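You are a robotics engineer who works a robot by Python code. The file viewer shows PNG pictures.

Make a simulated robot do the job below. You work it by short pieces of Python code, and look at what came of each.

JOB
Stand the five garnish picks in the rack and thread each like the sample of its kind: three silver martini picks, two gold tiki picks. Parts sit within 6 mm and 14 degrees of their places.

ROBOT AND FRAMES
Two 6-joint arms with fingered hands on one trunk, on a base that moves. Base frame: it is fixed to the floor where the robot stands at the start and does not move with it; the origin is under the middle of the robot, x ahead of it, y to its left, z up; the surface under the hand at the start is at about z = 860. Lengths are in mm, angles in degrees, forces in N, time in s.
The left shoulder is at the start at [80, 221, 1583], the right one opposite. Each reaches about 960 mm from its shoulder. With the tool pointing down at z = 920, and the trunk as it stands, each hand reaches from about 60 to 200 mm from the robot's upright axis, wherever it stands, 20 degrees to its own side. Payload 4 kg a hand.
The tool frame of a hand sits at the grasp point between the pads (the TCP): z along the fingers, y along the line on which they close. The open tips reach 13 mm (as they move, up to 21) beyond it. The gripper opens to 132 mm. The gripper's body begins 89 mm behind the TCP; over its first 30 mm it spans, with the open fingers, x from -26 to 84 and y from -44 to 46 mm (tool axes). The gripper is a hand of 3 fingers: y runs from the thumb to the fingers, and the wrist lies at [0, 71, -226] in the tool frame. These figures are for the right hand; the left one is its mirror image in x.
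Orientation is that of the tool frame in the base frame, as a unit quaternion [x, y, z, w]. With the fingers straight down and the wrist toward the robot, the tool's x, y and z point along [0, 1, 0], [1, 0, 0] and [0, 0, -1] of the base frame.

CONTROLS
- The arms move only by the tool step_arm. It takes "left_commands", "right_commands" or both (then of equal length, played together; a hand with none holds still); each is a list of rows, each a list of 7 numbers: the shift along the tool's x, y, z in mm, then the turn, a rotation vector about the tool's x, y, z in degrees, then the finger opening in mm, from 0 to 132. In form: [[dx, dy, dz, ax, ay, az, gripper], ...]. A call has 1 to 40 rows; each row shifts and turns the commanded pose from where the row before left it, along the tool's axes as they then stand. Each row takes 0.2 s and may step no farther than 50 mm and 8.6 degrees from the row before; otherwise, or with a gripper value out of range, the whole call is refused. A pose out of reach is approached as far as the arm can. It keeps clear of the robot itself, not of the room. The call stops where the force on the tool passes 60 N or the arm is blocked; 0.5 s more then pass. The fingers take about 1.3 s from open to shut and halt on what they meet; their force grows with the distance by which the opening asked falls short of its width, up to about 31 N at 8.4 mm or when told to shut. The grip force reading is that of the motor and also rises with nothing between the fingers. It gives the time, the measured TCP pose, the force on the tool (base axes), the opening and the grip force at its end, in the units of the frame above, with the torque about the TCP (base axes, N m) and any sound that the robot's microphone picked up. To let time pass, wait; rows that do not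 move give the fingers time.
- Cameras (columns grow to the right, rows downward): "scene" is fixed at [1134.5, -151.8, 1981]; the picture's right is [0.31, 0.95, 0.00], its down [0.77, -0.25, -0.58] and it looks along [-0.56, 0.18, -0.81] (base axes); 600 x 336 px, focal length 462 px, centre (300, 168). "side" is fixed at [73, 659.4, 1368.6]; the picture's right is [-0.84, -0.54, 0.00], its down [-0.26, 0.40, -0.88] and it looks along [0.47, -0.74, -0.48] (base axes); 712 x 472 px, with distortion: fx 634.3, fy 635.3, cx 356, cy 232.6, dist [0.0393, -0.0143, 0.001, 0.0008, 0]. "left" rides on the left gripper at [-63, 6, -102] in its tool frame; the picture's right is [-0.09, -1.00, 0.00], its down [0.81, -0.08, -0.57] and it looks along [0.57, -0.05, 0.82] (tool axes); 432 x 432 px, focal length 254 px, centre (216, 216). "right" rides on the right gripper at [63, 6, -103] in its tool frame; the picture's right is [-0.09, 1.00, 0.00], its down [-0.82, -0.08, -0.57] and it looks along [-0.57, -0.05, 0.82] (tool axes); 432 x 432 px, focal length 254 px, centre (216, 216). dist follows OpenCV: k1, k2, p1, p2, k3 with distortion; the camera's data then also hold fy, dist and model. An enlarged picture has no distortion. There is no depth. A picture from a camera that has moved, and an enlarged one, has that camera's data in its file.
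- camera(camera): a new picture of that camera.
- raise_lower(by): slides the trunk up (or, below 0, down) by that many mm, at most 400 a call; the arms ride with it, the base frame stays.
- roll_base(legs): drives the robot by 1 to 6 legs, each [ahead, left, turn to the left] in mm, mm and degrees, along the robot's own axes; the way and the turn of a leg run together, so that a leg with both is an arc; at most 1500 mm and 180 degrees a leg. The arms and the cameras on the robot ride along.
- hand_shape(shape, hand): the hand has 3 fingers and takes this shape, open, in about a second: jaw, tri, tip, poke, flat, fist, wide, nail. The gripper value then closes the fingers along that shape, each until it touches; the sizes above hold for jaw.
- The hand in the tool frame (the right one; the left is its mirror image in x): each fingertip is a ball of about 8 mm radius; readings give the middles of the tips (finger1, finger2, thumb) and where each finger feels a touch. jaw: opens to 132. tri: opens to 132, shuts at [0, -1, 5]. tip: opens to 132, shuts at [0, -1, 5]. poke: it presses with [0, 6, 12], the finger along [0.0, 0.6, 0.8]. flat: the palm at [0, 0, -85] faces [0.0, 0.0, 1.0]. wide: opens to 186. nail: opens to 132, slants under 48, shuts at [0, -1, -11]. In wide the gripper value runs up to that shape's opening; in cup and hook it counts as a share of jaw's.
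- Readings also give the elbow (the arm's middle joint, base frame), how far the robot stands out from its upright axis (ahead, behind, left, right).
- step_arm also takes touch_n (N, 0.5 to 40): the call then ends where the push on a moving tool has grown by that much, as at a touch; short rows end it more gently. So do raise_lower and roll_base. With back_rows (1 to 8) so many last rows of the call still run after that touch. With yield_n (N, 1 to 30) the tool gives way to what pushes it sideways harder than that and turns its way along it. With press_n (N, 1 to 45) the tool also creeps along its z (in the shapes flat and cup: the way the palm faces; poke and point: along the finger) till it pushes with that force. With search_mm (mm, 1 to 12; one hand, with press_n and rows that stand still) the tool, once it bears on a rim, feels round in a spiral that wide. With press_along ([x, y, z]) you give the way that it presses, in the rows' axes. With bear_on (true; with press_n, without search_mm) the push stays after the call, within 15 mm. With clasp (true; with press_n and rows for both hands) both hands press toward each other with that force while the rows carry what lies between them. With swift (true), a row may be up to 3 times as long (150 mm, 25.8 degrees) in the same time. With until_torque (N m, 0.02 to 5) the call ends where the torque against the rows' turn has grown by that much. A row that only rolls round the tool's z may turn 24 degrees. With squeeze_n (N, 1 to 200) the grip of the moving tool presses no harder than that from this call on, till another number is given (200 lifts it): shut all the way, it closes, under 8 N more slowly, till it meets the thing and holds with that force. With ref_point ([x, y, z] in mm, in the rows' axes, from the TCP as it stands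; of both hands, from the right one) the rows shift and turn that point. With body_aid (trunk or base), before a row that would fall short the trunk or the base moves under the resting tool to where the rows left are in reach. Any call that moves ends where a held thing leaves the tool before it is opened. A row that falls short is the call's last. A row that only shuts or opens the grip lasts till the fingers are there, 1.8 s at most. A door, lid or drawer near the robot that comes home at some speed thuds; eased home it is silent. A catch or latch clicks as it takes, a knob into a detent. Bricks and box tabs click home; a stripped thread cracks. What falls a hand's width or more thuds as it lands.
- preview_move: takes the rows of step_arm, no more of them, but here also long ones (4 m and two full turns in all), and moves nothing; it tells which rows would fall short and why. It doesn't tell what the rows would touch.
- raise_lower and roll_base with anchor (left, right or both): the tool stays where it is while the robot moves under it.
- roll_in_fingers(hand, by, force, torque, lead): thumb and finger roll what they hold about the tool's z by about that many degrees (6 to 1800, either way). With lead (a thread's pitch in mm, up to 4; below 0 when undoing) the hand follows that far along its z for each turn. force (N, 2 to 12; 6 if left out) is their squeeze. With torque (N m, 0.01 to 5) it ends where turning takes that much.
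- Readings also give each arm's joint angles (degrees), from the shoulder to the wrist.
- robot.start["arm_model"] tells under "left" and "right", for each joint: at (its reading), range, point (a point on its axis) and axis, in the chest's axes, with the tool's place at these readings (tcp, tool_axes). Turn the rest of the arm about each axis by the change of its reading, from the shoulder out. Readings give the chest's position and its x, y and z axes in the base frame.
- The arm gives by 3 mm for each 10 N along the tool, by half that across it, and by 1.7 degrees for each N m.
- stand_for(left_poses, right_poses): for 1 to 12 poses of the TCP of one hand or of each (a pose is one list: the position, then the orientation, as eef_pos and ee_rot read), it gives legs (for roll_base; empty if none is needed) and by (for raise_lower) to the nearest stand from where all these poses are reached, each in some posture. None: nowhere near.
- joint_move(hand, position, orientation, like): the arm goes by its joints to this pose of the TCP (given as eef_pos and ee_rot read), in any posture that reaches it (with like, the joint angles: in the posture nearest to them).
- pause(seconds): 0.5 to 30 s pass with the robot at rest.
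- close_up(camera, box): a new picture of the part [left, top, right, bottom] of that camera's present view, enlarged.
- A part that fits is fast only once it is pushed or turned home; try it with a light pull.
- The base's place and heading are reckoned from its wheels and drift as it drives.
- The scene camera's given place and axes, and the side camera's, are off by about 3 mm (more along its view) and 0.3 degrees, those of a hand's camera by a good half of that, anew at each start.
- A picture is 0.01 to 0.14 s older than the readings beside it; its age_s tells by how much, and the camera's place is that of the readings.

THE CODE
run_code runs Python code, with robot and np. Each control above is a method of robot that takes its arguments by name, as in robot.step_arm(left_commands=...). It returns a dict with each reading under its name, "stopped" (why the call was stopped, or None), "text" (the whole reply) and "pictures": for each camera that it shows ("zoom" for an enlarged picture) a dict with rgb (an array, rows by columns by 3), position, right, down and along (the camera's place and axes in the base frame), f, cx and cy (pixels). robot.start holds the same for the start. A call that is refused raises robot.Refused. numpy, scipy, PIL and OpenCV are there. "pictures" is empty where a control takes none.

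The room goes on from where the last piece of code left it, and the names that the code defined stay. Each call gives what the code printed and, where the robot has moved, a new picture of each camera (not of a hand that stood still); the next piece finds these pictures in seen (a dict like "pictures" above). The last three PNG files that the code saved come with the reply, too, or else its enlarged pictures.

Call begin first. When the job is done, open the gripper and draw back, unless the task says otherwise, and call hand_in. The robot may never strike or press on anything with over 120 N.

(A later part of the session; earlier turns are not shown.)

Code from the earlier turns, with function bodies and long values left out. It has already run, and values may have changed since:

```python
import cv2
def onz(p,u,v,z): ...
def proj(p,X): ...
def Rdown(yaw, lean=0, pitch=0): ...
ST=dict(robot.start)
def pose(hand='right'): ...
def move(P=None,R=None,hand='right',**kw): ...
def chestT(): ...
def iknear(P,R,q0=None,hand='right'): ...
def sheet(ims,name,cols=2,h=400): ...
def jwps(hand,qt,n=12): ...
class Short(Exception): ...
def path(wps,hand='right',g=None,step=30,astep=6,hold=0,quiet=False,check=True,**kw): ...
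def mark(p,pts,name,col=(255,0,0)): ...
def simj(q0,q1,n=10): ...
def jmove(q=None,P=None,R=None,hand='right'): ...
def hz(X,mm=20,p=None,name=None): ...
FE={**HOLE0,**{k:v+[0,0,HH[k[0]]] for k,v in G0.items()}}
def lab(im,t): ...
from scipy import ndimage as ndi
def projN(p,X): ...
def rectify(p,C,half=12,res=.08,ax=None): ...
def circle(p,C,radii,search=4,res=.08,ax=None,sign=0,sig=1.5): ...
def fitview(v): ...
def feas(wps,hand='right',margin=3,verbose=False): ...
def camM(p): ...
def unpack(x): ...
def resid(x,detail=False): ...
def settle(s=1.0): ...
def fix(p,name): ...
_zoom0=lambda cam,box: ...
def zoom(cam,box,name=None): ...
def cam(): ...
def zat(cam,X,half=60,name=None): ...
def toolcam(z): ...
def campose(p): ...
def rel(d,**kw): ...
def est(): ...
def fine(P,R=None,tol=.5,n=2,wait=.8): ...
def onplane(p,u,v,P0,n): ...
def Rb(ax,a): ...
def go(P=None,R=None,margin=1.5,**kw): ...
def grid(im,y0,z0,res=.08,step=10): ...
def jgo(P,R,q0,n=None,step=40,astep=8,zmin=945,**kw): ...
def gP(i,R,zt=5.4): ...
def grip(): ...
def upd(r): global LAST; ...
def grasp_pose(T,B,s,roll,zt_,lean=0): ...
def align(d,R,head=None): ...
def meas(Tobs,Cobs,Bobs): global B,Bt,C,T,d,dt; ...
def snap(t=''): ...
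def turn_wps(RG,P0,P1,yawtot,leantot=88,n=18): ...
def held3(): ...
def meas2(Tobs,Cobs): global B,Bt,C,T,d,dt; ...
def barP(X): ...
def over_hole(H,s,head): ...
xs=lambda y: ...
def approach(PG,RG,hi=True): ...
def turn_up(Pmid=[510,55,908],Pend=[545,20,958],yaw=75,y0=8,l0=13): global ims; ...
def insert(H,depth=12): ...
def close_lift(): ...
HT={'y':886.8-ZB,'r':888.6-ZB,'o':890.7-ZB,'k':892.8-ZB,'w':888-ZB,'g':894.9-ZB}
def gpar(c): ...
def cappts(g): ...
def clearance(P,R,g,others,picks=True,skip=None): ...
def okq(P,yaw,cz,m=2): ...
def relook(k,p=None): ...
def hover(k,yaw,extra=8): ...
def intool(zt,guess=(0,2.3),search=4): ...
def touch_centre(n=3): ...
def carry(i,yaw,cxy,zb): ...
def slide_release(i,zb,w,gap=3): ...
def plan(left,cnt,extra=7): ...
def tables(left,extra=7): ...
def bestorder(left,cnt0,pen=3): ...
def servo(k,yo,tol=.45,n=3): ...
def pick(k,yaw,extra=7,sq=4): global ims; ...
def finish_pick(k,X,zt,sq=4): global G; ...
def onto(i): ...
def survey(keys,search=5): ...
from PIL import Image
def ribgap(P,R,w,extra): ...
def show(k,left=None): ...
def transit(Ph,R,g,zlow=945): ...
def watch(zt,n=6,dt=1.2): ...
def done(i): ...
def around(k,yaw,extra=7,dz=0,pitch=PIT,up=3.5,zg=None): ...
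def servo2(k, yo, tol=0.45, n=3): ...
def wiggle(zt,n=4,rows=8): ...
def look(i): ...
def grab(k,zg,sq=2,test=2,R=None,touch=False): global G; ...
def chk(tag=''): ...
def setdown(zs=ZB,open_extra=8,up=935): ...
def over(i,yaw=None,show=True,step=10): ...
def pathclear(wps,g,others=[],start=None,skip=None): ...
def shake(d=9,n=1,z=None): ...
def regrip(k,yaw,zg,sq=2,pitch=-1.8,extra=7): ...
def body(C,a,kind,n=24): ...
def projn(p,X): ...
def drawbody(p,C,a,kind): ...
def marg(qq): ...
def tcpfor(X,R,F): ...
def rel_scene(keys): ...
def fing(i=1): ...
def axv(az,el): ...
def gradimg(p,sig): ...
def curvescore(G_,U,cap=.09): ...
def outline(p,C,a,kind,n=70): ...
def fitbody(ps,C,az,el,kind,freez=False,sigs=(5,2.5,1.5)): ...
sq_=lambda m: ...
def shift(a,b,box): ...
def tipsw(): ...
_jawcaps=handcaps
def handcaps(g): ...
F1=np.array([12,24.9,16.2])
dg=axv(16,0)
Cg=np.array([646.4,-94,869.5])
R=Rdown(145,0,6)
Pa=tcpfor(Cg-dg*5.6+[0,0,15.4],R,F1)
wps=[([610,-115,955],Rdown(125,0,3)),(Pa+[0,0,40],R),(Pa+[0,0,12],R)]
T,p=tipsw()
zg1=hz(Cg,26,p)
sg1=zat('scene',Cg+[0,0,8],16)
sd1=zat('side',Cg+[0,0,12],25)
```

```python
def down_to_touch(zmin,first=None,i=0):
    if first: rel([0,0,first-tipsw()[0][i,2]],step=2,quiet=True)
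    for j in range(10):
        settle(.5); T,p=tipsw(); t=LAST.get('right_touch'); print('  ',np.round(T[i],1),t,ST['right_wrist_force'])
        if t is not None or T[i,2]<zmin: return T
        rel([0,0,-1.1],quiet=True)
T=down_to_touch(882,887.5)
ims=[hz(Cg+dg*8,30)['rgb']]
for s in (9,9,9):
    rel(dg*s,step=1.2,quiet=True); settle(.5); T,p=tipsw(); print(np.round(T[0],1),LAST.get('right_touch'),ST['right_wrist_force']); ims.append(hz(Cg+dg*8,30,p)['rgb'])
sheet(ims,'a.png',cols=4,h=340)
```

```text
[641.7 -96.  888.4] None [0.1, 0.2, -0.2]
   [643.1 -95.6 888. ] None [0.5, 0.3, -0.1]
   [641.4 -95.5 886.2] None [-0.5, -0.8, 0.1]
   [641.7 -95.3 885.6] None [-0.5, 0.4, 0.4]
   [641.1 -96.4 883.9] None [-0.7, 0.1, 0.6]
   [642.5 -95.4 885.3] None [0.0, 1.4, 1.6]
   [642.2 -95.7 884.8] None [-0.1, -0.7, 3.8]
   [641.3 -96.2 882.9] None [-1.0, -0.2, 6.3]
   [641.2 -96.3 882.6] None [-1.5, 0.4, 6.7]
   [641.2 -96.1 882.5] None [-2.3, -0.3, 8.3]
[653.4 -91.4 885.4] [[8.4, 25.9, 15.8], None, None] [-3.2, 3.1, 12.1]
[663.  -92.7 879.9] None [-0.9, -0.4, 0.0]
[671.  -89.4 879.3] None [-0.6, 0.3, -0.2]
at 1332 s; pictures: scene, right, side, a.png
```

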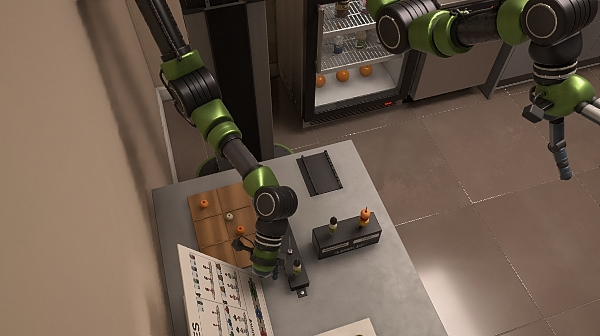

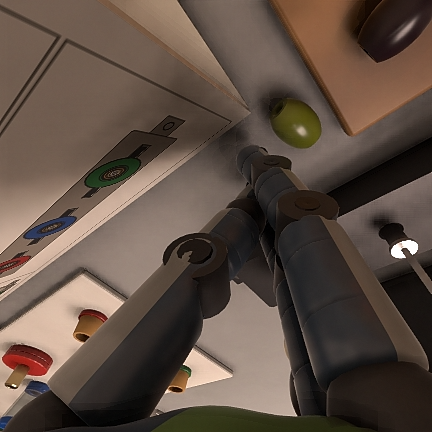

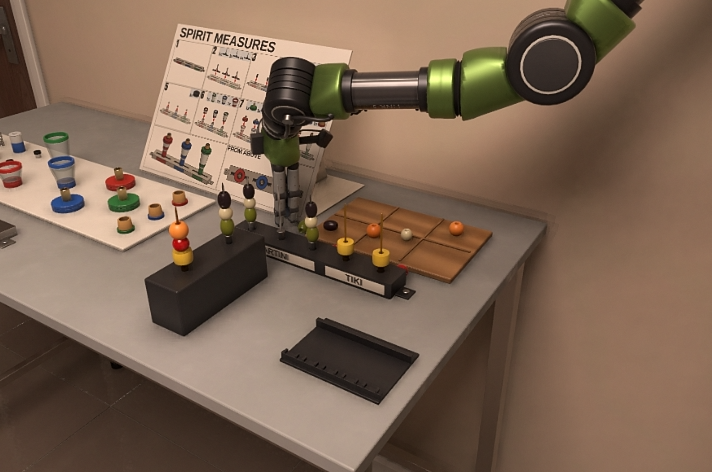

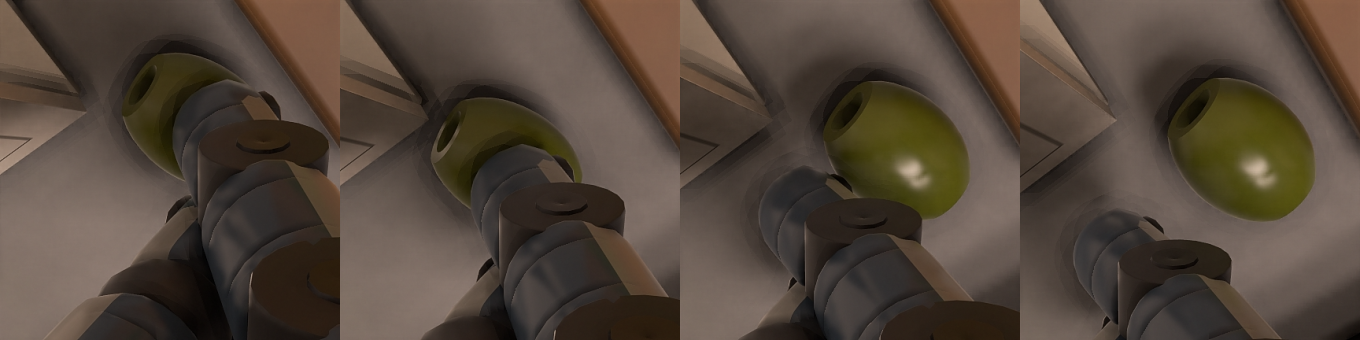

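```python
RAD_={'g':9.4,'k':8.9,'r':10.8,'o':12.2,'w':9.4}; HT_={'g':24.4,'k':22.5,'r':18.6,'o':20.7,'w':18}; RF_={'k':5.2,'g':5.9,'r':5.9,'o':6.8,'w':5.2}
def body(C,a,kind,n=24):
    R_=RAD_[kind]; H=HT_[kind]/2; rf=RF_[kind]; c=H/np.sqrt(1-(rf/R_)**2)
    a=np.array(a,float); a/=np.linalg.norm(a); u=np.cross(a,[.01,.02,1]); 
    if np.linalg.norm(u)<.2: u=np.cross(a,[1,0,0])
    u/=np.linalg.norm(u); v=np.cross(a,u)
    th=np.linspace(0,2*np.pi,n,endpoint=False); s=np.linspace(-H,H,13); r=R_*np.sqrt(1-(s/c)**2)
    return C+s[:,None,None]*a+r[:,None,None]*(np.cos(th)[:,None]*u+np.sin(th)[:,None]*v)[None]
def fitlying(C,az,el,kind,name=None,use=('right',),mm=22):
    p=cam(); ps=[hz(C,mm,p)] if 'right' in use else []
    if 'scene' in use: ps.append(zat('scene',C,14))
    r=fitbody(ps,np.array(C,float),az,el,kind)
    if name: sheet([sq_(drawbody(q,r[0],axv(*r[1:]),kind)) for q in ps],name,cols=len(ps),h=400)
    return r
rel([0,0,14],step=3,quiet=True); settle(.6); p=cam()
C0=onz(p,*proj(p,[648,-92,869.4]),869.4); G1=fitlying(C0,102,-5,'g','a.png'); print(tipsw()[0])
```

```text
fit g [647.2 -91.  869.4] az 108.1 el -5.0 s 0.313
[[670.9 -90.6 893. ]
 [682.5 -69.6 892.2]
 [674.6 -78.  906.9]]
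at 1334 s; pictures: scene, right, side, a.png
```

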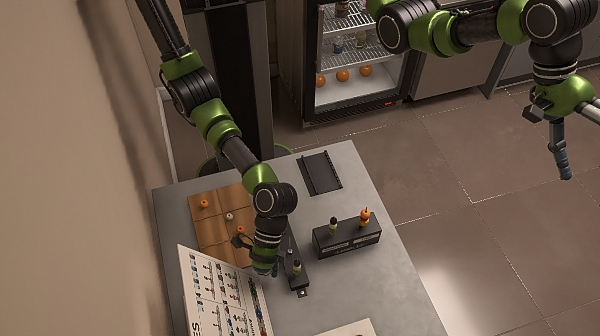

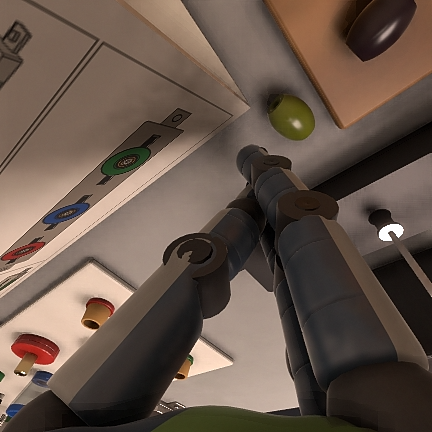

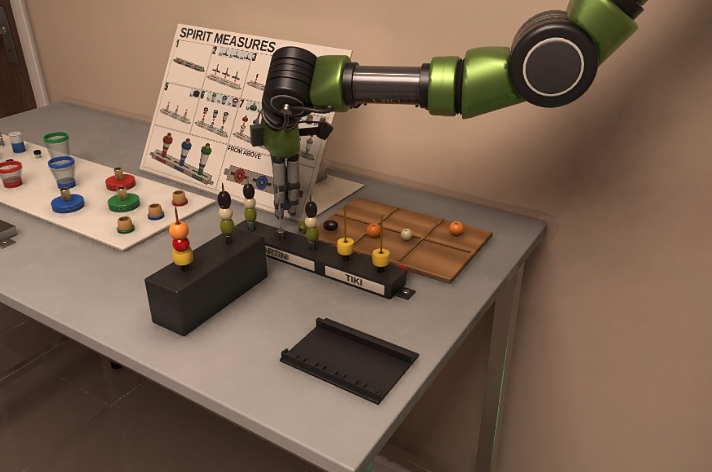

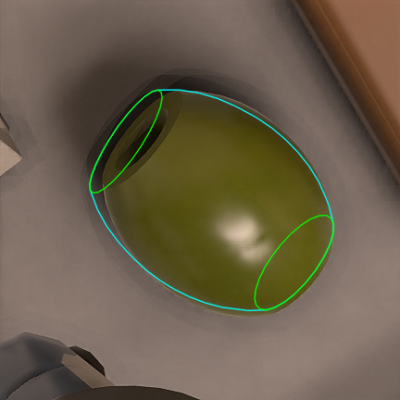

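```python
def down_to_force(zmin,first,i=0,F=1.2):
    rel([0,0,first-tipsw()[0][i,2]],step=2,quiet=True)
    for j in range(9):
        settle(.8); T,p=tipsw(); f=ST['right_wrist_force']; print('  ',np.round(T[i],1),f)
        if f[2]>F or T[i,2]<zmin: return T
        rel([0,0,-1.0],quiet=True)
    return T
def totip(X,i=0,step=6,n=2):
    for j in range(n):
        T,p=tipsw(); d=np.array(X)-T[i]
        if j and np.abs(d[:2]).max()<.8: break
        rel(d,step=step,quiet=True); settle(.5)
Cg=np.array([646.8,-90.3,869.4]); dg=axv(16,0)
totip(Cg-dg*5.5+[0,0,23])
T=down_to_force(882.5,886.8)
ims=[hz(Cg+dg*8,30)['rgb']]
rel(dg*9+[0,0,.6],step=1.2,quiet=True); settle(.5); T,p=tipsw(); print(np.round(T[0],1),ST['right_wrist_force']); ims.append(hz(Cg+dg*8,30,p)['rgb'])
rel(dg*8,step=1.2,quiet=True); settle(.5); T,p=tipsw(); print(np.round(T[0],1),ST['right_wrist_force']); ims.append(hz(Cg+dg*8,30,p)['rgb'])
rel([0,0,3],step=1,quiet=True); rel(dg*10+[0,0,12],step=3,quiet=True); settle(1); ims.append(hz(Cg+dg*8,30)['rgb'])
sheet(ims,'a.png',cols=4,h=340)
```

```text
[640.2 -91.7 887.5] [-0.1, 0.1, 0.4]
   [640.8 -90.8 886.5] [1.0, 0.2, -0.7]
   [639.8 -91.6 885.9] [-0.7, 0.0, -0.1]
   [641.6 -91.1 884.9] [-0.2, 0.7, 2.0]
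[649.3 -88.  885.7] [-1.1, 0.9, 3.1]
[656.2 -85.9 886.1] [-1.4, -0.7, 4.1]
at 1351 s; pictures: scene, right, side, a.png
```

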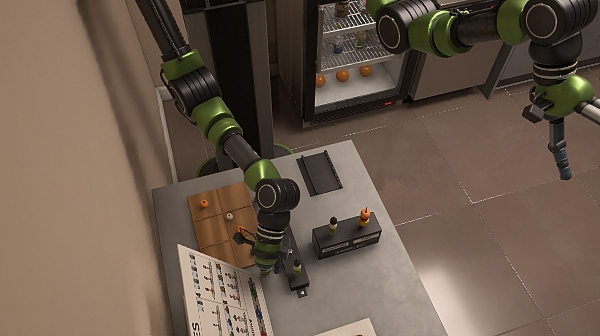

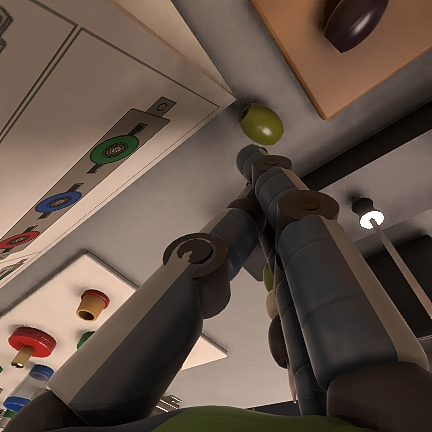

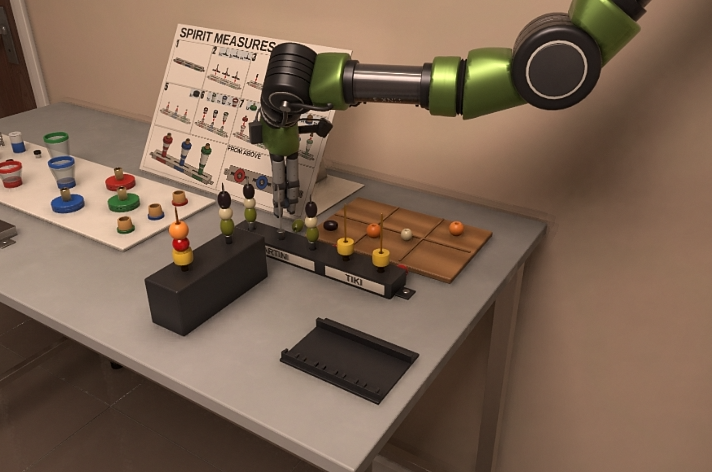

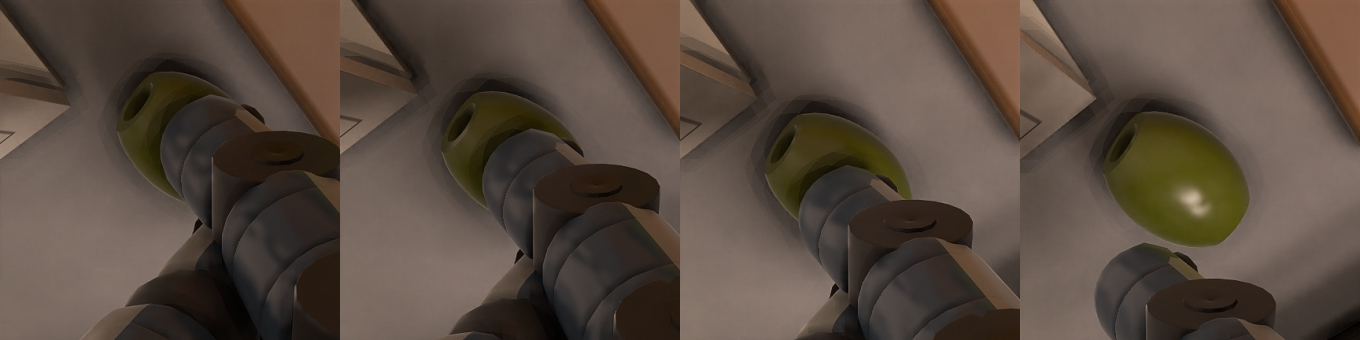

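```python
def stroke(C,dg,back=5.5,L=18,zc=17.4,i=0):
    totip(C-dg*back+[0,0,zc+7],i)
    T=down_to_force(C[2]+zc-4.5,C[2]+zc,i)
    rel(dg*L/2+[0,0,.8],step=1.2,quiet=True); settle(.5); print(np.round(tipsw()[0][i],1),ST['right_wrist_force'])
    rel(dg*L/2,step=1.2,quiet=True); settle(.5); print(np.round(tipsw()[0][i],1),ST['right_wrist_force'])
    rel([0,0,3],step=1,quiet=True); rel(dg*12+[0,0,12],step=3,quiet=True); settle(1)
G1=fitlying([654.5,-88,869.4],106,-8,'g')
stroke(G1[0],axv(18,0),back=6,L=20)
G1=fitlying(G1[0]+axv(18,0)*9.5,106,-8,'g','a.png')
```

```text
fit g [657.2 -88.2 869.4] az 104.0 el -0.8 s 0.342
   [651.8 -89.4 886.6] [0.4, 0.0, -0.9]
   [652.9 -89.4 885.2] [-0.5, 0.0, 0.0]
   [651.9 -89.2 884.6] [0.1, -0.5, 0.5]
   [651.5 -89.5 884. ] [0.0, -0.2, 0.7]
   [650.7 -89.8 883.1] [0.0, 0.0, 0.8]
   [651.1 -89.2 881.1] [-0.6, 0.5, -0.5]
[661.8 -87.  882.8] [0.7, 0.2, 0.6]
[671.1 -83.8 881.9] [0.3, -0.1, -0.2]
fit g [666.2 -86.2 869.4] az 112.0 el 5.6 s 0.094
at 1371 s; pictures: scene, right, side, a.png
```

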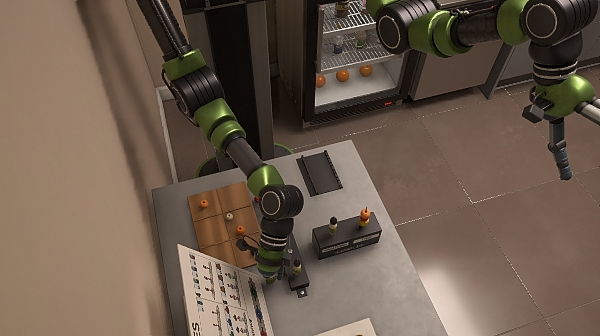

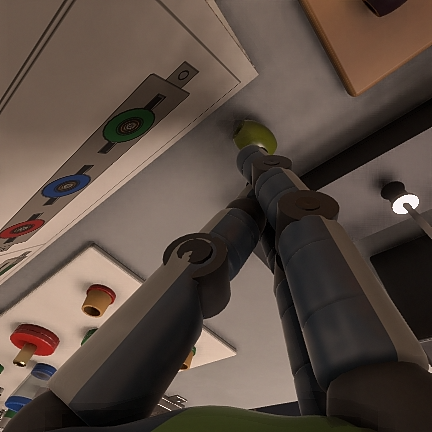

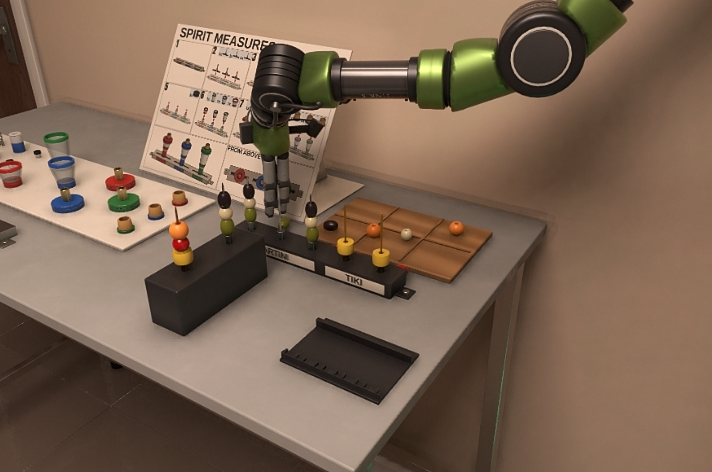

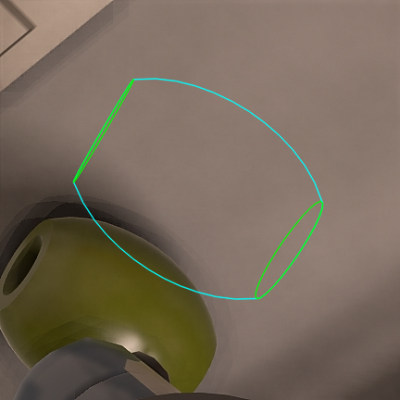

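```python
P=pose()[0]; wps=[([P[0],P[1],960],None),([620,-90,1030],Rdown(160))]
print(pathclear(wps,'flat')); assert feas(wps,margin=1); path(wps,step=15,quiet=True)
print(clearance(*pose(),132,[]))
upd(robot.hand_shape(shape='jaw',hand='right')); move(g=30,quiet=True)
R=Rdown(170,0,-1.8); wps=[([670,-85,960],R),([686,-82,915],R)]
print(pathclear(wps+[([686,-82,876],R)],30)); assert feas(wps+[([686,-82,876],R)],margin=1)
path(wps,step=12,quiet=True); settle(.8)
p=cam(); m=np.asarray(p['rgb']).astype(int); 
def blob(p,kind,near,rad=45):
    m=np.asarray(p['rgb']).astype(float); r,g,b=m[...,0],m[...,1],m[...,2]
    M={'g':(g>b*1.7)&(g>r*.8),'r':(r>g*3)&(r>b*3)&(r>35),'k':(m.max(2)<45)}[kind]
    c=proj(p,near); yy,xx=np.mgrid[:m.shape[0],:m.shape[1]]; M&=np.hypot(xx-c[0],yy-c[1])<rad
    L,n=ndi.label(ndi.binary_fill_holes(ndi.binary_closing(M,iterations=2))); k=np.argmax(np.bincount(L.ravel())[1:])+1
    v,u=ndi.center_of_mass(L==k); return onz(p,u,v,near[2])
C0=blob(p,'g',np.array([684,-82,869.4])); print(C0)
G1=fitlying(C0,104,-3,'g','a.png')
```

```text
(16.0, 'h4', [704.0, -82.0, 921.0])
(np.float64(52.13658698251493), 'card')
(-4.3, 'card', [686.0, -82.0, 876.0])
infeasible [670. -85. 960.] [-15.4  27.2   0.   72.2 163.   65.   27.8]
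Traceback (most recent call last):
  File "code194", line 6, in <module>
    print(pathclear(wps+[([686,-82,876],R)],30)); assert feas(wps+[([686,-82,876],R)],margin=1)
                                                         ~~~~^^^^^^^^^^^^^^^^^^^^^^^^^^^^^^^^^^
AssertionError
at 1377 s; pictures: scene, right, side
```

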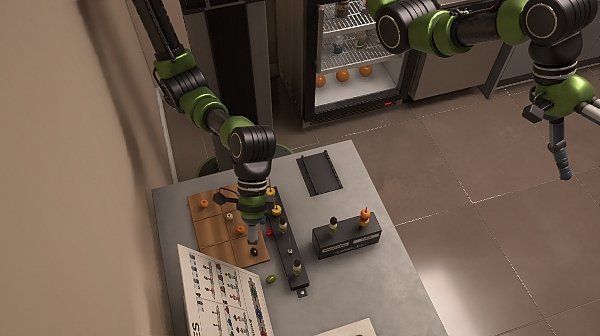

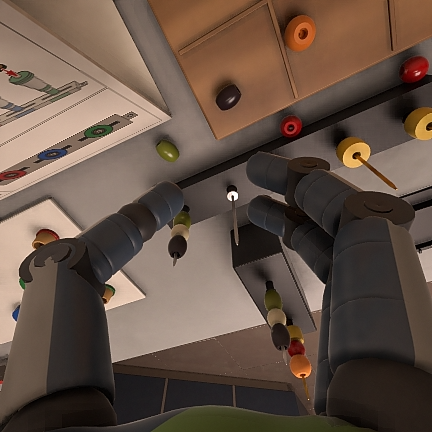

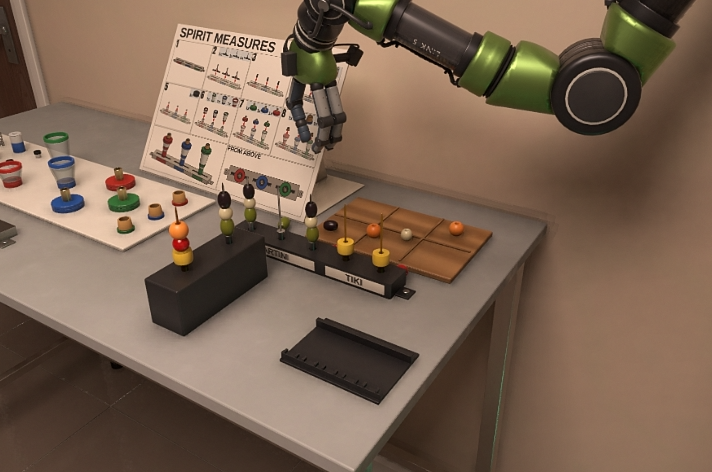

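```python
def _jawcaps(g):
    h=g/2+8.2; caps=[]
    for x in (12,-12):
        caps+= [([x,h,5.3],[x,h+16,-11],9),([x,h+16,-11],[x,h+27,-42],10),([x,h+27,-42],[x,33,-88],11)]
    caps+=[([0,-h,3.7],[0,-h-28,-38],9.5),([0,-h-28,-38],[0,-32,-88],11),([0,-15,-112],[0,20,-112],30),([64,6,-110],[69,6,-116],17),([-36,0,-118],[-36,0,-130],16),([0,10,-140],[0,50,-200],34),([0,71,-226],[0,71,-226],55)]
    return caps
def blob(p,kind,near,rad=45):
    m=np.asarray(p['rgb']).astype(float); r,g,b=m[...,0],m[...,1],m[...,2]
    M={'g':(g>b*1.7)&(g>r*.8),'r':(r>g*3)&(r>b*3)&(r>35),'k':(m.max(2)<45)}[kind]
    c=proj(p,near); yy,xx=np.mgrid[:m.shape[0],:m.shape[1]]; M&=np.hypot(xx-c[0],yy-c[1])<rad
    L,n=ndi.label(ndi.binary_fill_holes(ndi.binary_closing(M,iterations=2))); k=np.argmax(np.bincount(L.ravel())[1:])+1
    v,u=ndi.center_of_mass(L==k); return onz(p,u,v,near[2])
p=cam(); C0=blob(p,'g',np.array([684,-82,869.4]),25); print(C0)
G1=fitlying(C0,104,-3,'g','a.png',use=('right','scene'))
for yaw in (170,175,180):
  for lean in (4,6,8,10):
    R=Rdown(yaw,lean,-1.8); Pg=np.r_[G1[0][:2],876.5]-R[:,1]*2.5
    qq=iknear(Pg,R,np.array([-14,40,0,45,160,55,25.])); q2=iknear(Pg+[0,0,40],R,np.array([-14,40,0,45,160,55,25.]))
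    print(yaw,lean,clearance(Pg,R,28,[]),None if qq is None else qq[4].round(),None if q2 is None else q2[4].round())
```

```text
[681.3 -81.1 869.4]
fit g [681.3 -80.5 869.4] az 106.5 el -6.1 s 0.357
170 4 (np.float64(8.15440389689088), 'card') 155.0 157.0
170 6 (np.float64(5.869839567533031), 'h4') 152.0 155.0
170 8 (np.float64(1.7991418801946573), 'h4') 150.0 153.0
170 10 (np.float64(-2.2050419090575897), 'h4') 148.0 151.0
175 4 (np.float64(6.434467157923812), 'card') 158.0 161.0
175 6 (np.float64(5.388817610202249), 'h4') 156.0 158.0
175 8 (np.float64(1.320318623436485), 'h4') 153.0 156.0
175 10 (np.float64(-2.6805360934587608), 'h4') 151.0 154.0
180 4 (np.float64(4.823519026648205), 'card') 162.0 164.0
180 6 (np.float64(4.900248840461158), 'card') 160.0 162.0
180 8 (np.float64(2.189194925494114), 'h4') 157.0 159.0
180 10 (np.float64(-1.3617353964267274), 'h4') 154.0 157.0
at 1377 s; pictures: a.png
```

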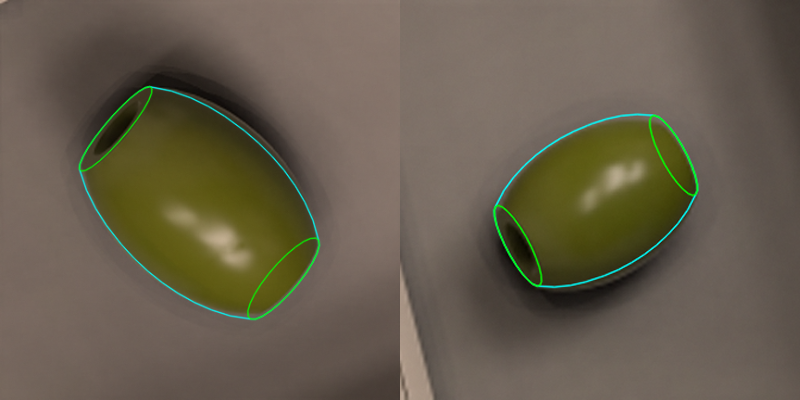

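```python
R=Rdown(176,5,-1.8); Pg=np.r_[G1[0][:2],0]-(R@np.array([0,.8,5]))*[1,1,0]+[0,0,876.6]
wps=[([665,-85,965],Rdown(165,2,-1.8)),(Pg+[0,-3,42],Rdown(173,4.5,-1.8)),(Pg+[0,0,22],R)]
print(pathclear(wps+[(Pg,R)],32)); assert feas(wps+[(Pg,R)],margin=1)
path(wps[:1],g=32,step=15,quiet=True); r=path(wps[1:],step=6,touch_n=2,quiet=True); print(r.get('stopped')); settle(.6)
def fit_tool(Cw,az,el,kind):
    # pose of a lying part in world (by the hand camera) and in the tool frame
    p=cam(); Pc,Rc=campose(p); z=hz(Cw,22,p); C,a,e=fitbody([z],np.array(Cw,float),az,el,kind)
    print('  in tool',np.round(Rc.T@(C-Pc),1),np.round(Rc.T@axv(a,e),2),'z',Pc[2].round(1)); return C,a,e,Pc,Rc,drawbody(z,C,axv(a,e),kind)
C,a_,e_,Pc,Rc,im=fit_tool(G1[0],G1[1],G1[2],'g')
a=zat('side',[690,-50,980],60); b=zat('scene',[680,-130,990],45)
sheet([im,sq_(a['rgb']),sq_(b['rgb'])],'a.png',cols=3,h=400)
```

```text
(7.3, 'card', [682.0, -80.0, 877.0])
None
fit g [681.6 -80.4 869.4] az 106.4 el -8.2 s 0.385
  in tool [-1.3  0.6 28.4] [-0.9  0.3  0.1] z 897.7
at 1382 s; pictures: scene, right, side, a.png
```

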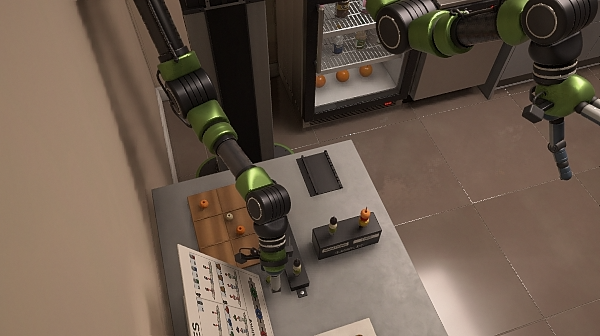

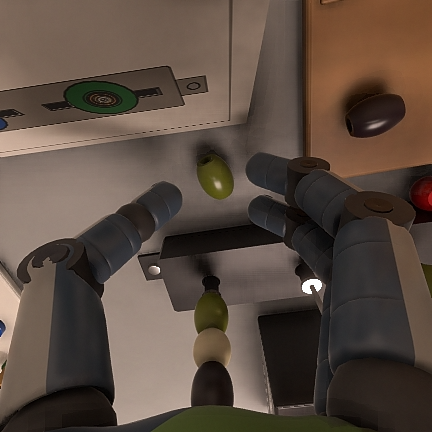

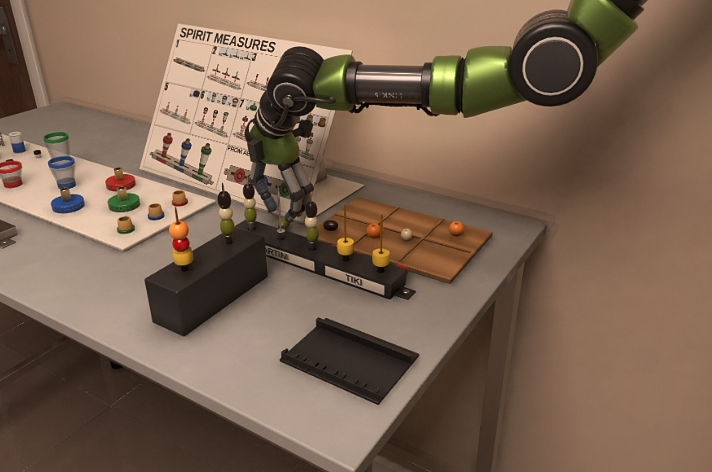

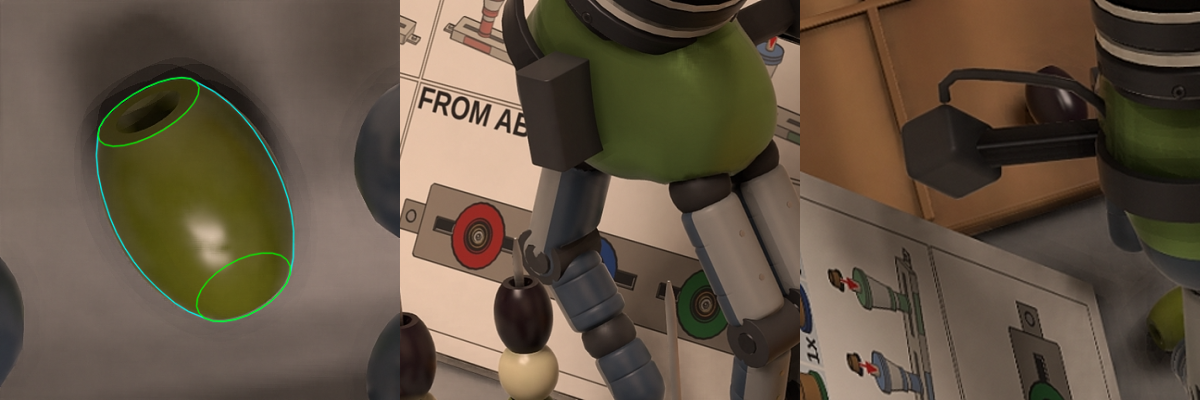

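```python
r=rel([0,0,879.5-est()[0][2]],step=2,touch_n=2,quiet=True); print(r.get('stopped')); settle(.5)
for j in range(4):
    Pe=est()[0]; print(Pe,LAST.get('right_touch'),ST['right_wrist_force'])
    if LAST.get('right_touch') is not None or Pe[2]<877: break
    rel([0,0,-min(1.8,max(1,Pe[2]-876.5))],quiet=True); settle(.5)
ims=[zoom('right',[166,140,266,240])['rgb']]
for g in (24,18):
    move(g=g,squeeze_n=2,quiet=True); settle(.5); grip(); ims.append(zoom('right',[166,140,266,240])['rgb'])
a=zat('side',[690,-50,980],60); ims.append(sq_(a['rgb']))
sheet(ims,'a.png',cols=4,h=340)
```

```text
None
[683.2 -79.2 880.5] None [-0.1, -0.7, -0.6]
[682.4 -80.  879. ] None [0.2, 0.9, 0.5]
[682.8 -79.2 876.9] None [-1.1, 0.7, -0.3]
tips [[11.4, 20.9, 5.3], [-11.2, 20.4, 4.6], [-0.3, -20.9, 4.3]] touch None gf 0.1 w 25.4
tips [[11.6, 16.6, 4.7], [-11.6, 18.1, 5.2], [0.4, -17.9, 3.5]] touch None gf 0.0 w 18.8
at 1391 s; pictures: scene, right, side, a.png
```

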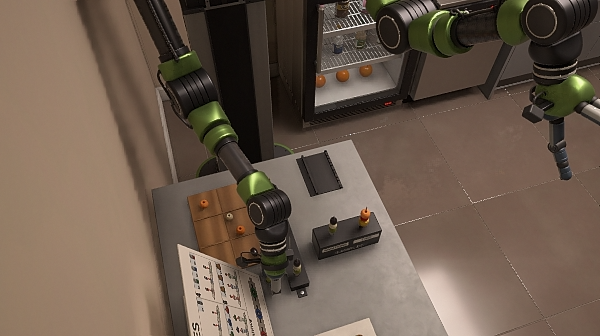

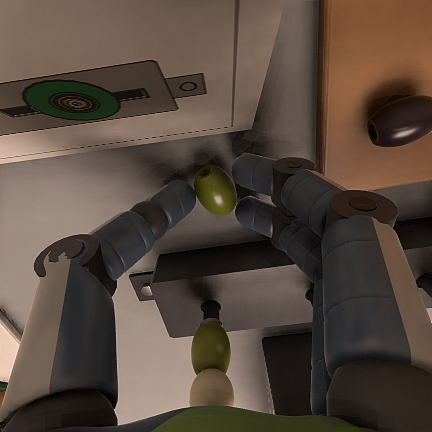

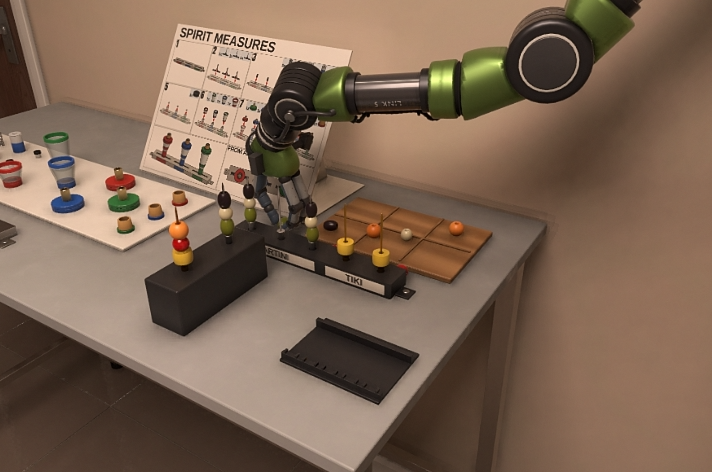

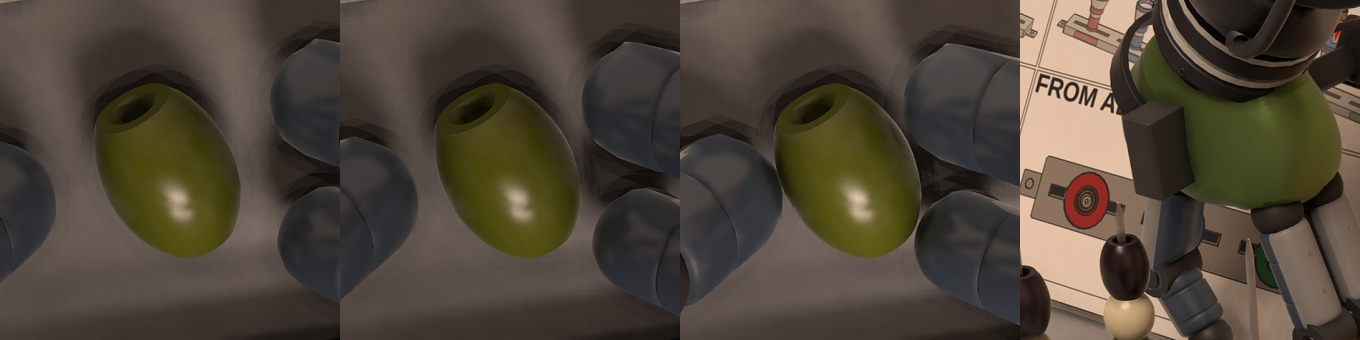

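```python
rel([0,0,-.9],quiet=True); settle(.5); print(est()[0],LAST.get('right_touch'),ST['right_wrist_force'])
ims=[]
for g in (14,10.5):
    move(g=g,squeeze_n=2,quiet=True); settle(.6); grip(); ims.append(zoom('right',[166,140,266,240])['rgb'])
move(g=0,squeeze_n=2,quiet=True); settle(.8); grip(); ims.append(zoom('right',[166,140,266,240])['rgb'])
sheet(ims,'a.png',cols=3,h=400)
```

```text
[683.1 -78.9 875.4] None [-0.1, -0.2, 0.4]
tips [[12.0, 15.0, 6.0], [-12.0, 15.9, 4.5], [-0.7, -15.6, 4.1]] touch [[9.5, 7.8, 5.5], [-8.2, 9.1, 5.3], [0.8, -8.1, 5.4]] gf 0.5 w 13.4
tips [[11.5, 15.1, 4.8], [-12.0, 15.9, 4.5], [-0.4, -14.3, 4.6]] touch [[9.3, 7.4, 5.1], [-9.0, 9.5, 5.8], [0.6, -8.3, 5.1]] gf 2.0 w 14.1
tips [[11.5, 15.1, 4.8], [-12.0, 15.9, 4.5], [-0.4, -14.3, 4.6]] touch [[9.4, 8.1, 4.5], [-9.0, 9.7, 5.8], [1.0, -9.0, 5.0]] gf 1.8 w 14.1
at 1396 s; pictures: scene, right, side, a.png
```

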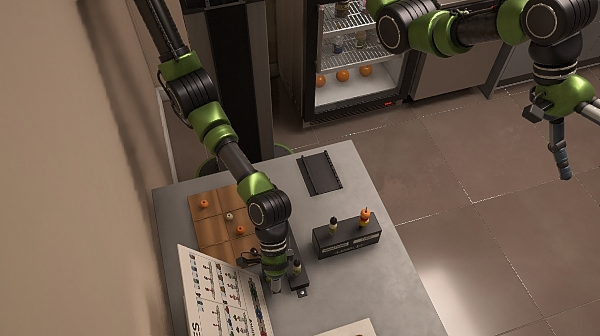

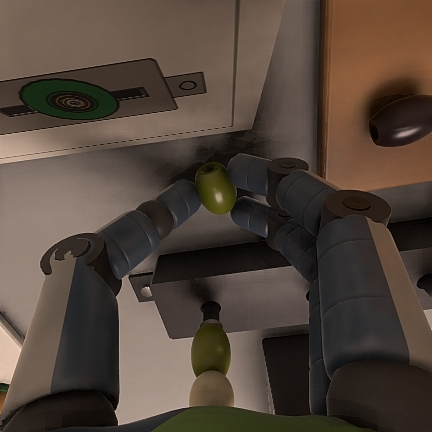

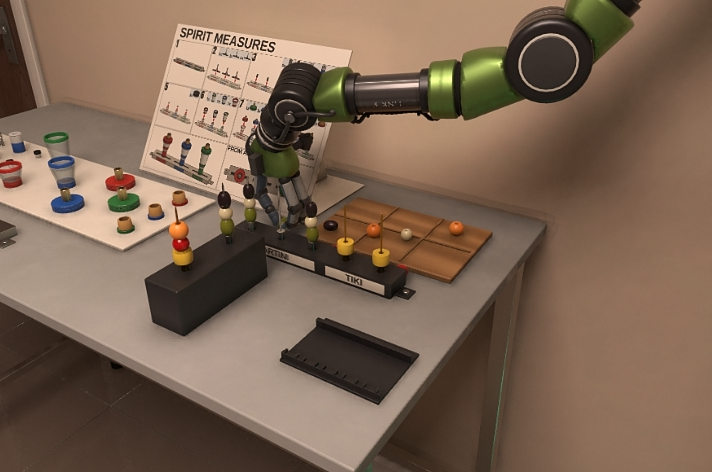

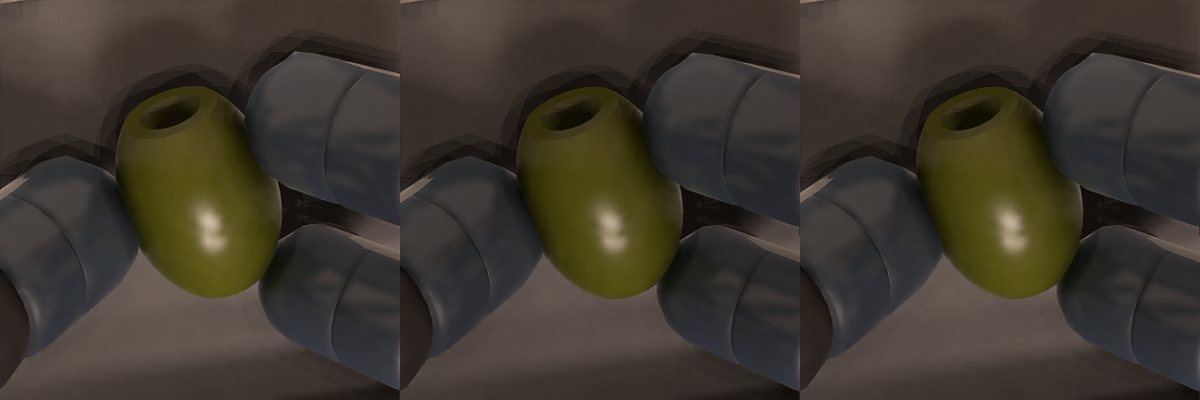

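```python
def toolfit(C,az,el,kind,freez=True,sigs=(4,2.5,1.5)):
    tc=toolcam({'f':253.8,'cx':216,'cy':216}); c=proj(tc,np.array(C,float)); h=44
    z=toolcam(zoom('right',[c[0]-h,c[1]-h,c[0]+h,c[1]+h]))
    r=fitbody([z],np.array(C,float),az,el,kind,freez=False,sigs=sigs)
    return r,z,drawbody(z,r[0],axv(*r[1:]),kind)
def snap():
    z=zoom('right',[172,140,260,228]); return np.log(np.asarray(z['rgb']).astype('float32')+12)
def holepx(ref=None,box=None):
    L=snap().mean(2)
    if ref is None: return L
    l,t,r,b=box; m=14
    res=cv2.matchTemplate(L[t-m:b+m,l-m:r+m],ref[t:b,l:r],cv2.TM_CCOEFF_NORMED); _,s,_,(u,v)=cv2.minMaxLoc(res)
    return (u-m)*.1,(v-m)*.1,round(s,2)
rel([0,0,3.5],step=1.5,quiet=True); settle(.6); grip()
TF,z,im=toolfit([1,1.2,5.6],170,3,'g'); ref=holepx()
P=pose()[0].copy(); P[2]+=1; ims=[im]
for v in [(-8,0),(4,0),(-8,0),(-8,3),(-8,-1)]:
    move(P+[v[0],v[1],0],step=11,quiet=True); print(holepx(ref,(120,100,260,200)),ST['right_fingertips'],held3())
TF2,z,im=toolfit(*TF,'g',sigs=(2,1.5)); ims.append(im); sheet(ims,'a.png',cols=2,h=432)
```

```text
tips [[11.5, 15.1, 4.8], [-12.0, 15.9, 4.5], [-0.4, -14.3, 4.6]] touch [[9.6, 7.8, 5.4], [-9.5, 9.5, 6.2], [0.3, -7.9, 5.2]] gf 2.1 w 14.1
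fit g [3.5 1.7 5.6] az 167.0 el 3.6 s 0.344
(0.0, 0.0, 0.99) [[11.5, 15.1, 4.8], [-12.0, 15.9, 4.5], [-0.4, -14.3, 4.6]] True
(0.0, 0.0, 0.99) [[11.5, 15.1, 4.8], [-12.0, 15.9, 4.5], [-0.4, -14.3, 4.6]] True
(0.0, 0.0, 0.99) [[11.5, 15.1, 4.8], [-12.0, 15.9, 4.5], [-0.4, -14.3, 4.6]] True
(0.0, 0.0, 0.99) [[11.5, 15.1, 4.8], [-12.0, 15.9, 4.5], [-0.4, -14.3, 4.6]] True
(0.0, 0.0, 0.99) [[11.5, 15.1, 4.8], [-12.0, 15.9, 4.5], [-0.4, -14.3, 4.6]] True
fit g [3.7 1.4 5.6] az 168.4 el 5.9 s 0.354
at 1401 s; pictures: scene, right, side, a.png
```

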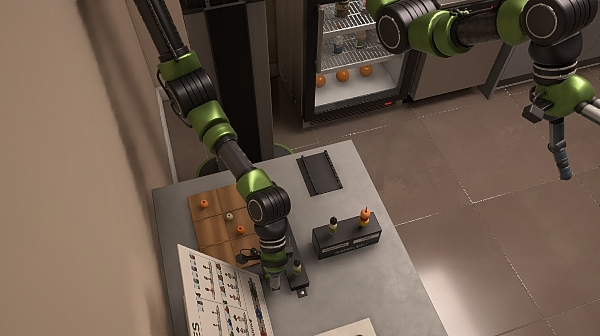

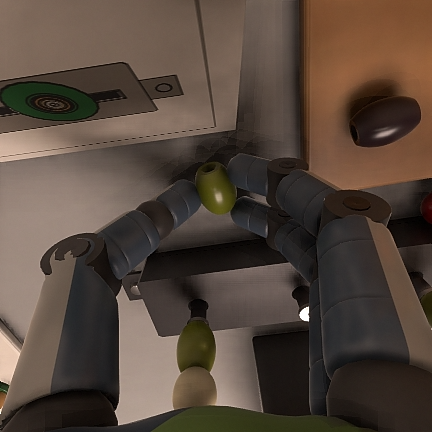

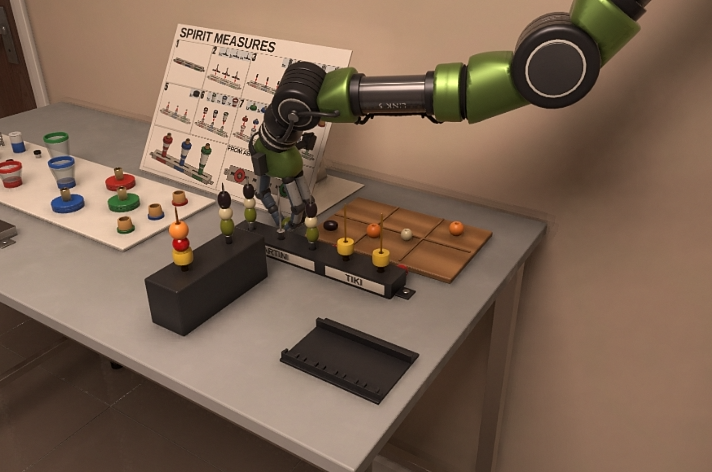

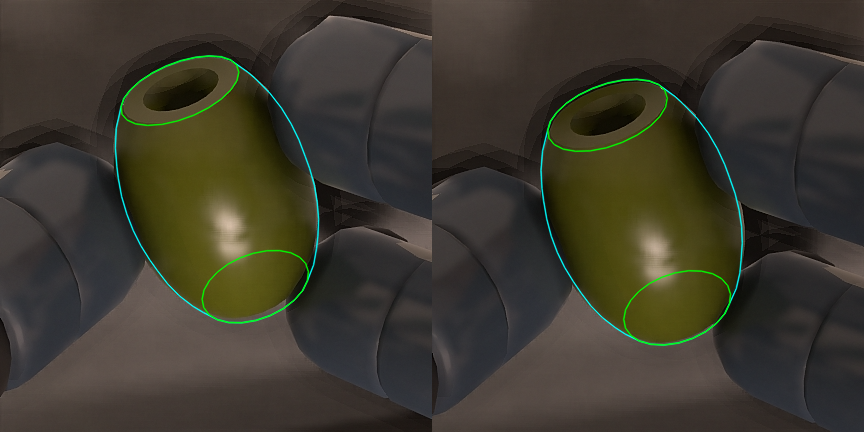

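```python
FE['k2']=np.array([603,-102,888.])
P=pose()[0]
wps=[([P[0],P[1],909],Rdown(171,4,-1.8)),([615,-85,909],Rdown(160,0,-1.8)),([588,-150,905],Rdown(135,0,-1.8)),([585,-190,892],Rdown(115,0,-1.8))]
print(pathclear(wps,14,['k2','o1'])); assert feas(wps,margin=1)
for w in wps: path([w],step=7,astep=3,quiet=True); print(holepx(ref,(120,100,260,200)),held3())
rel([0,0,885.4-est()[0][2]],step=1,quiet=True); settle(.5); print(est()[0],LAST.get('right_touch'),ST['right_wrist_force'])
move(g=19,quiet=True); settle(.5); move(g=25,quiet=True); settle(.5)
Pc,Rc=est()[:2]; C,a_,e_,Pc,Rc,im=fit_tool(np.r_[(Pc+Rc@[3.6,1.5,5.6])[:2],879.4],115+90+168-360,0,'g'); Image.fromarray(im).save('a.png')
```

```text
(3.3, 'k2', [602.0, -118.0, 907.0])
(0.0, 0.0, 0.43) True
(0.1, 0.0, 0.61) True
(-0.30000000000000004, -0.1, 0.8) True
(-0.30000000000000004, -0.1, 0.88) True
[ 586.2 -191.   885.3] [[9.1, 9.4, 5.4], [-9.2, 9.7, 5.5], [0.8, -10.6, 6.7]] [0.8, 0.2, 2.3]
fit g [ 582.1 -190.7  879.4] az 31.9 el 12.8 s 0.323
  in tool [4.2 1.8 7.5] [-1.   0.1 -0.2] z 886.9
at 1415 s; pictures: scene, right, side, a.png
```

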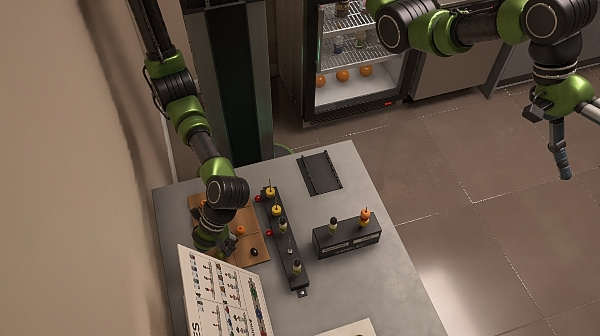

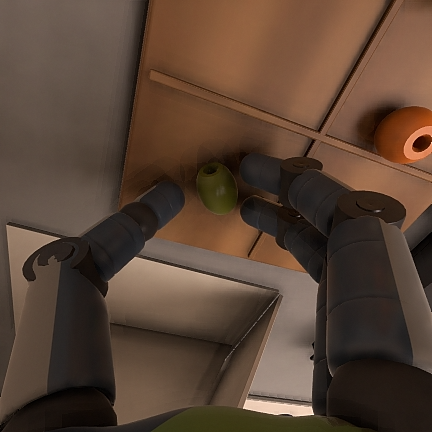

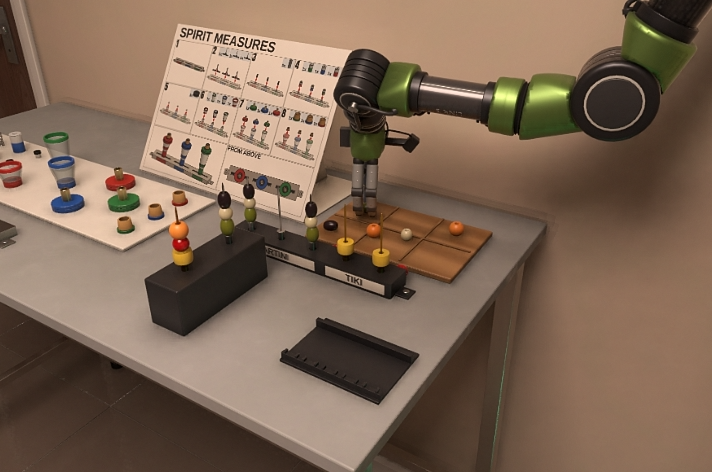

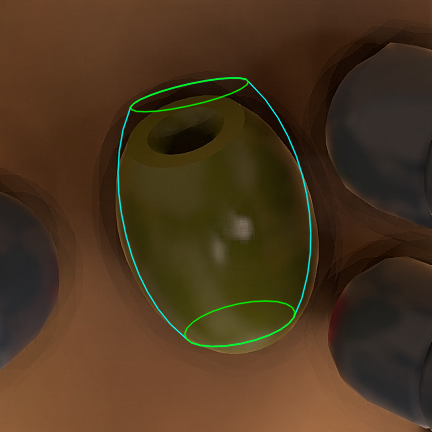

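```python
import io,contextlib
_fit0=fitbody
def score_fit(ps,C,az,el,kind):
    a=axv(az,el); H=HT_[kind]/2; s=0
    for p in ps:
        G_=gradimg(p,1.5); U,B=outline(p,C,a,kind); s+=curvescore(G_,U)
        for e,sgn in ((0,-1),(-1,1)):
            E=C+sgn*H*a; v=p['position']-E
            if sgn*a@v/np.linalg.norm(v)>.15:
                ring=B[e]-E; ring/=np.linalg.norm(ring,axis=1)[:,None]; s+=.6*(curvescore(G_,projn(p,E+3.75*ring))-.15)+.25*(curvescore(G_,projn(p,B[e]))-.15)
    return s/len(ps)
HT_old=dict(HT)
def fitbody(ps,C,az,el,kind,freez=False,sigs=(5,2.5,1.5),els=(-10,0,10)):
    best=None
    for de in els:
        with contextlib.redirect_stdout(io.StringIO()): r=_fit0(ps,C,az,el+de,kind,freez,sigs)
        s=score_fit(ps,*r,kind)
        if best is None or s>best[0]: best=(s,r)
    s,r=best; print('fit',kind,np.round(r[0],2),'az %.1f el %.1f s %.3f'%(r[1],r[2],s)); return r
rel([0,0,3],quiet=True); settle(.6)
C,a_,e_,Pc,Rc,im=fit_tool([583.5,-190,879.4],34,-3,'g'); ims=[im]
def align_lying(C,a_,e_,kind,yo=1.2,n=3):
    for j in range(n):
        C,a_,e_,Pc,Rc,im=fit_tool(C,a_,e_,kind)
        yaw=a_+90; Rn=Rdown(yaw,0,-1.8); d=C-(Pc+Rn@[0,yo,5]); d[2]=0
        dy=np.degrees(np.arctan2(Rc[1,1],Rc[0,1]))-yaw
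        if np.abs(d).max()<.7 and abs(dy)<3: break
        if j<n-1: move(pose()[0]+d,Rn,astep=3,quiet=True); settle(.6)
    return C,a_,e_,im
C,a_,e_,im=align_lying(C,a_,e_,'g'); ims.append(im); sheet(ims,'a.png',cols=2,h=432)
```

```text
fit g [ 582.9 -189.7  879.4] az 35.2 el -8.3 s 0.408
  in tool [3.  2.2 6.8] [-1.   0.2  0.1] z 886.1
fit g [ 582.8 -189.7  879.4] az 35.4 el -8.2 s 0.412
  in tool [3.  2.2 6.8] [-1.   0.2  0.1] z 886.1
fit g [ 583.4 -189.7  879.4] az 35.5 el -7.9 s 0.414
  in tool [0.  1.1 8.2] [-1.   0.   0.1] z 887.5
at 1419 s; pictures: scene, right, side, a.png
```

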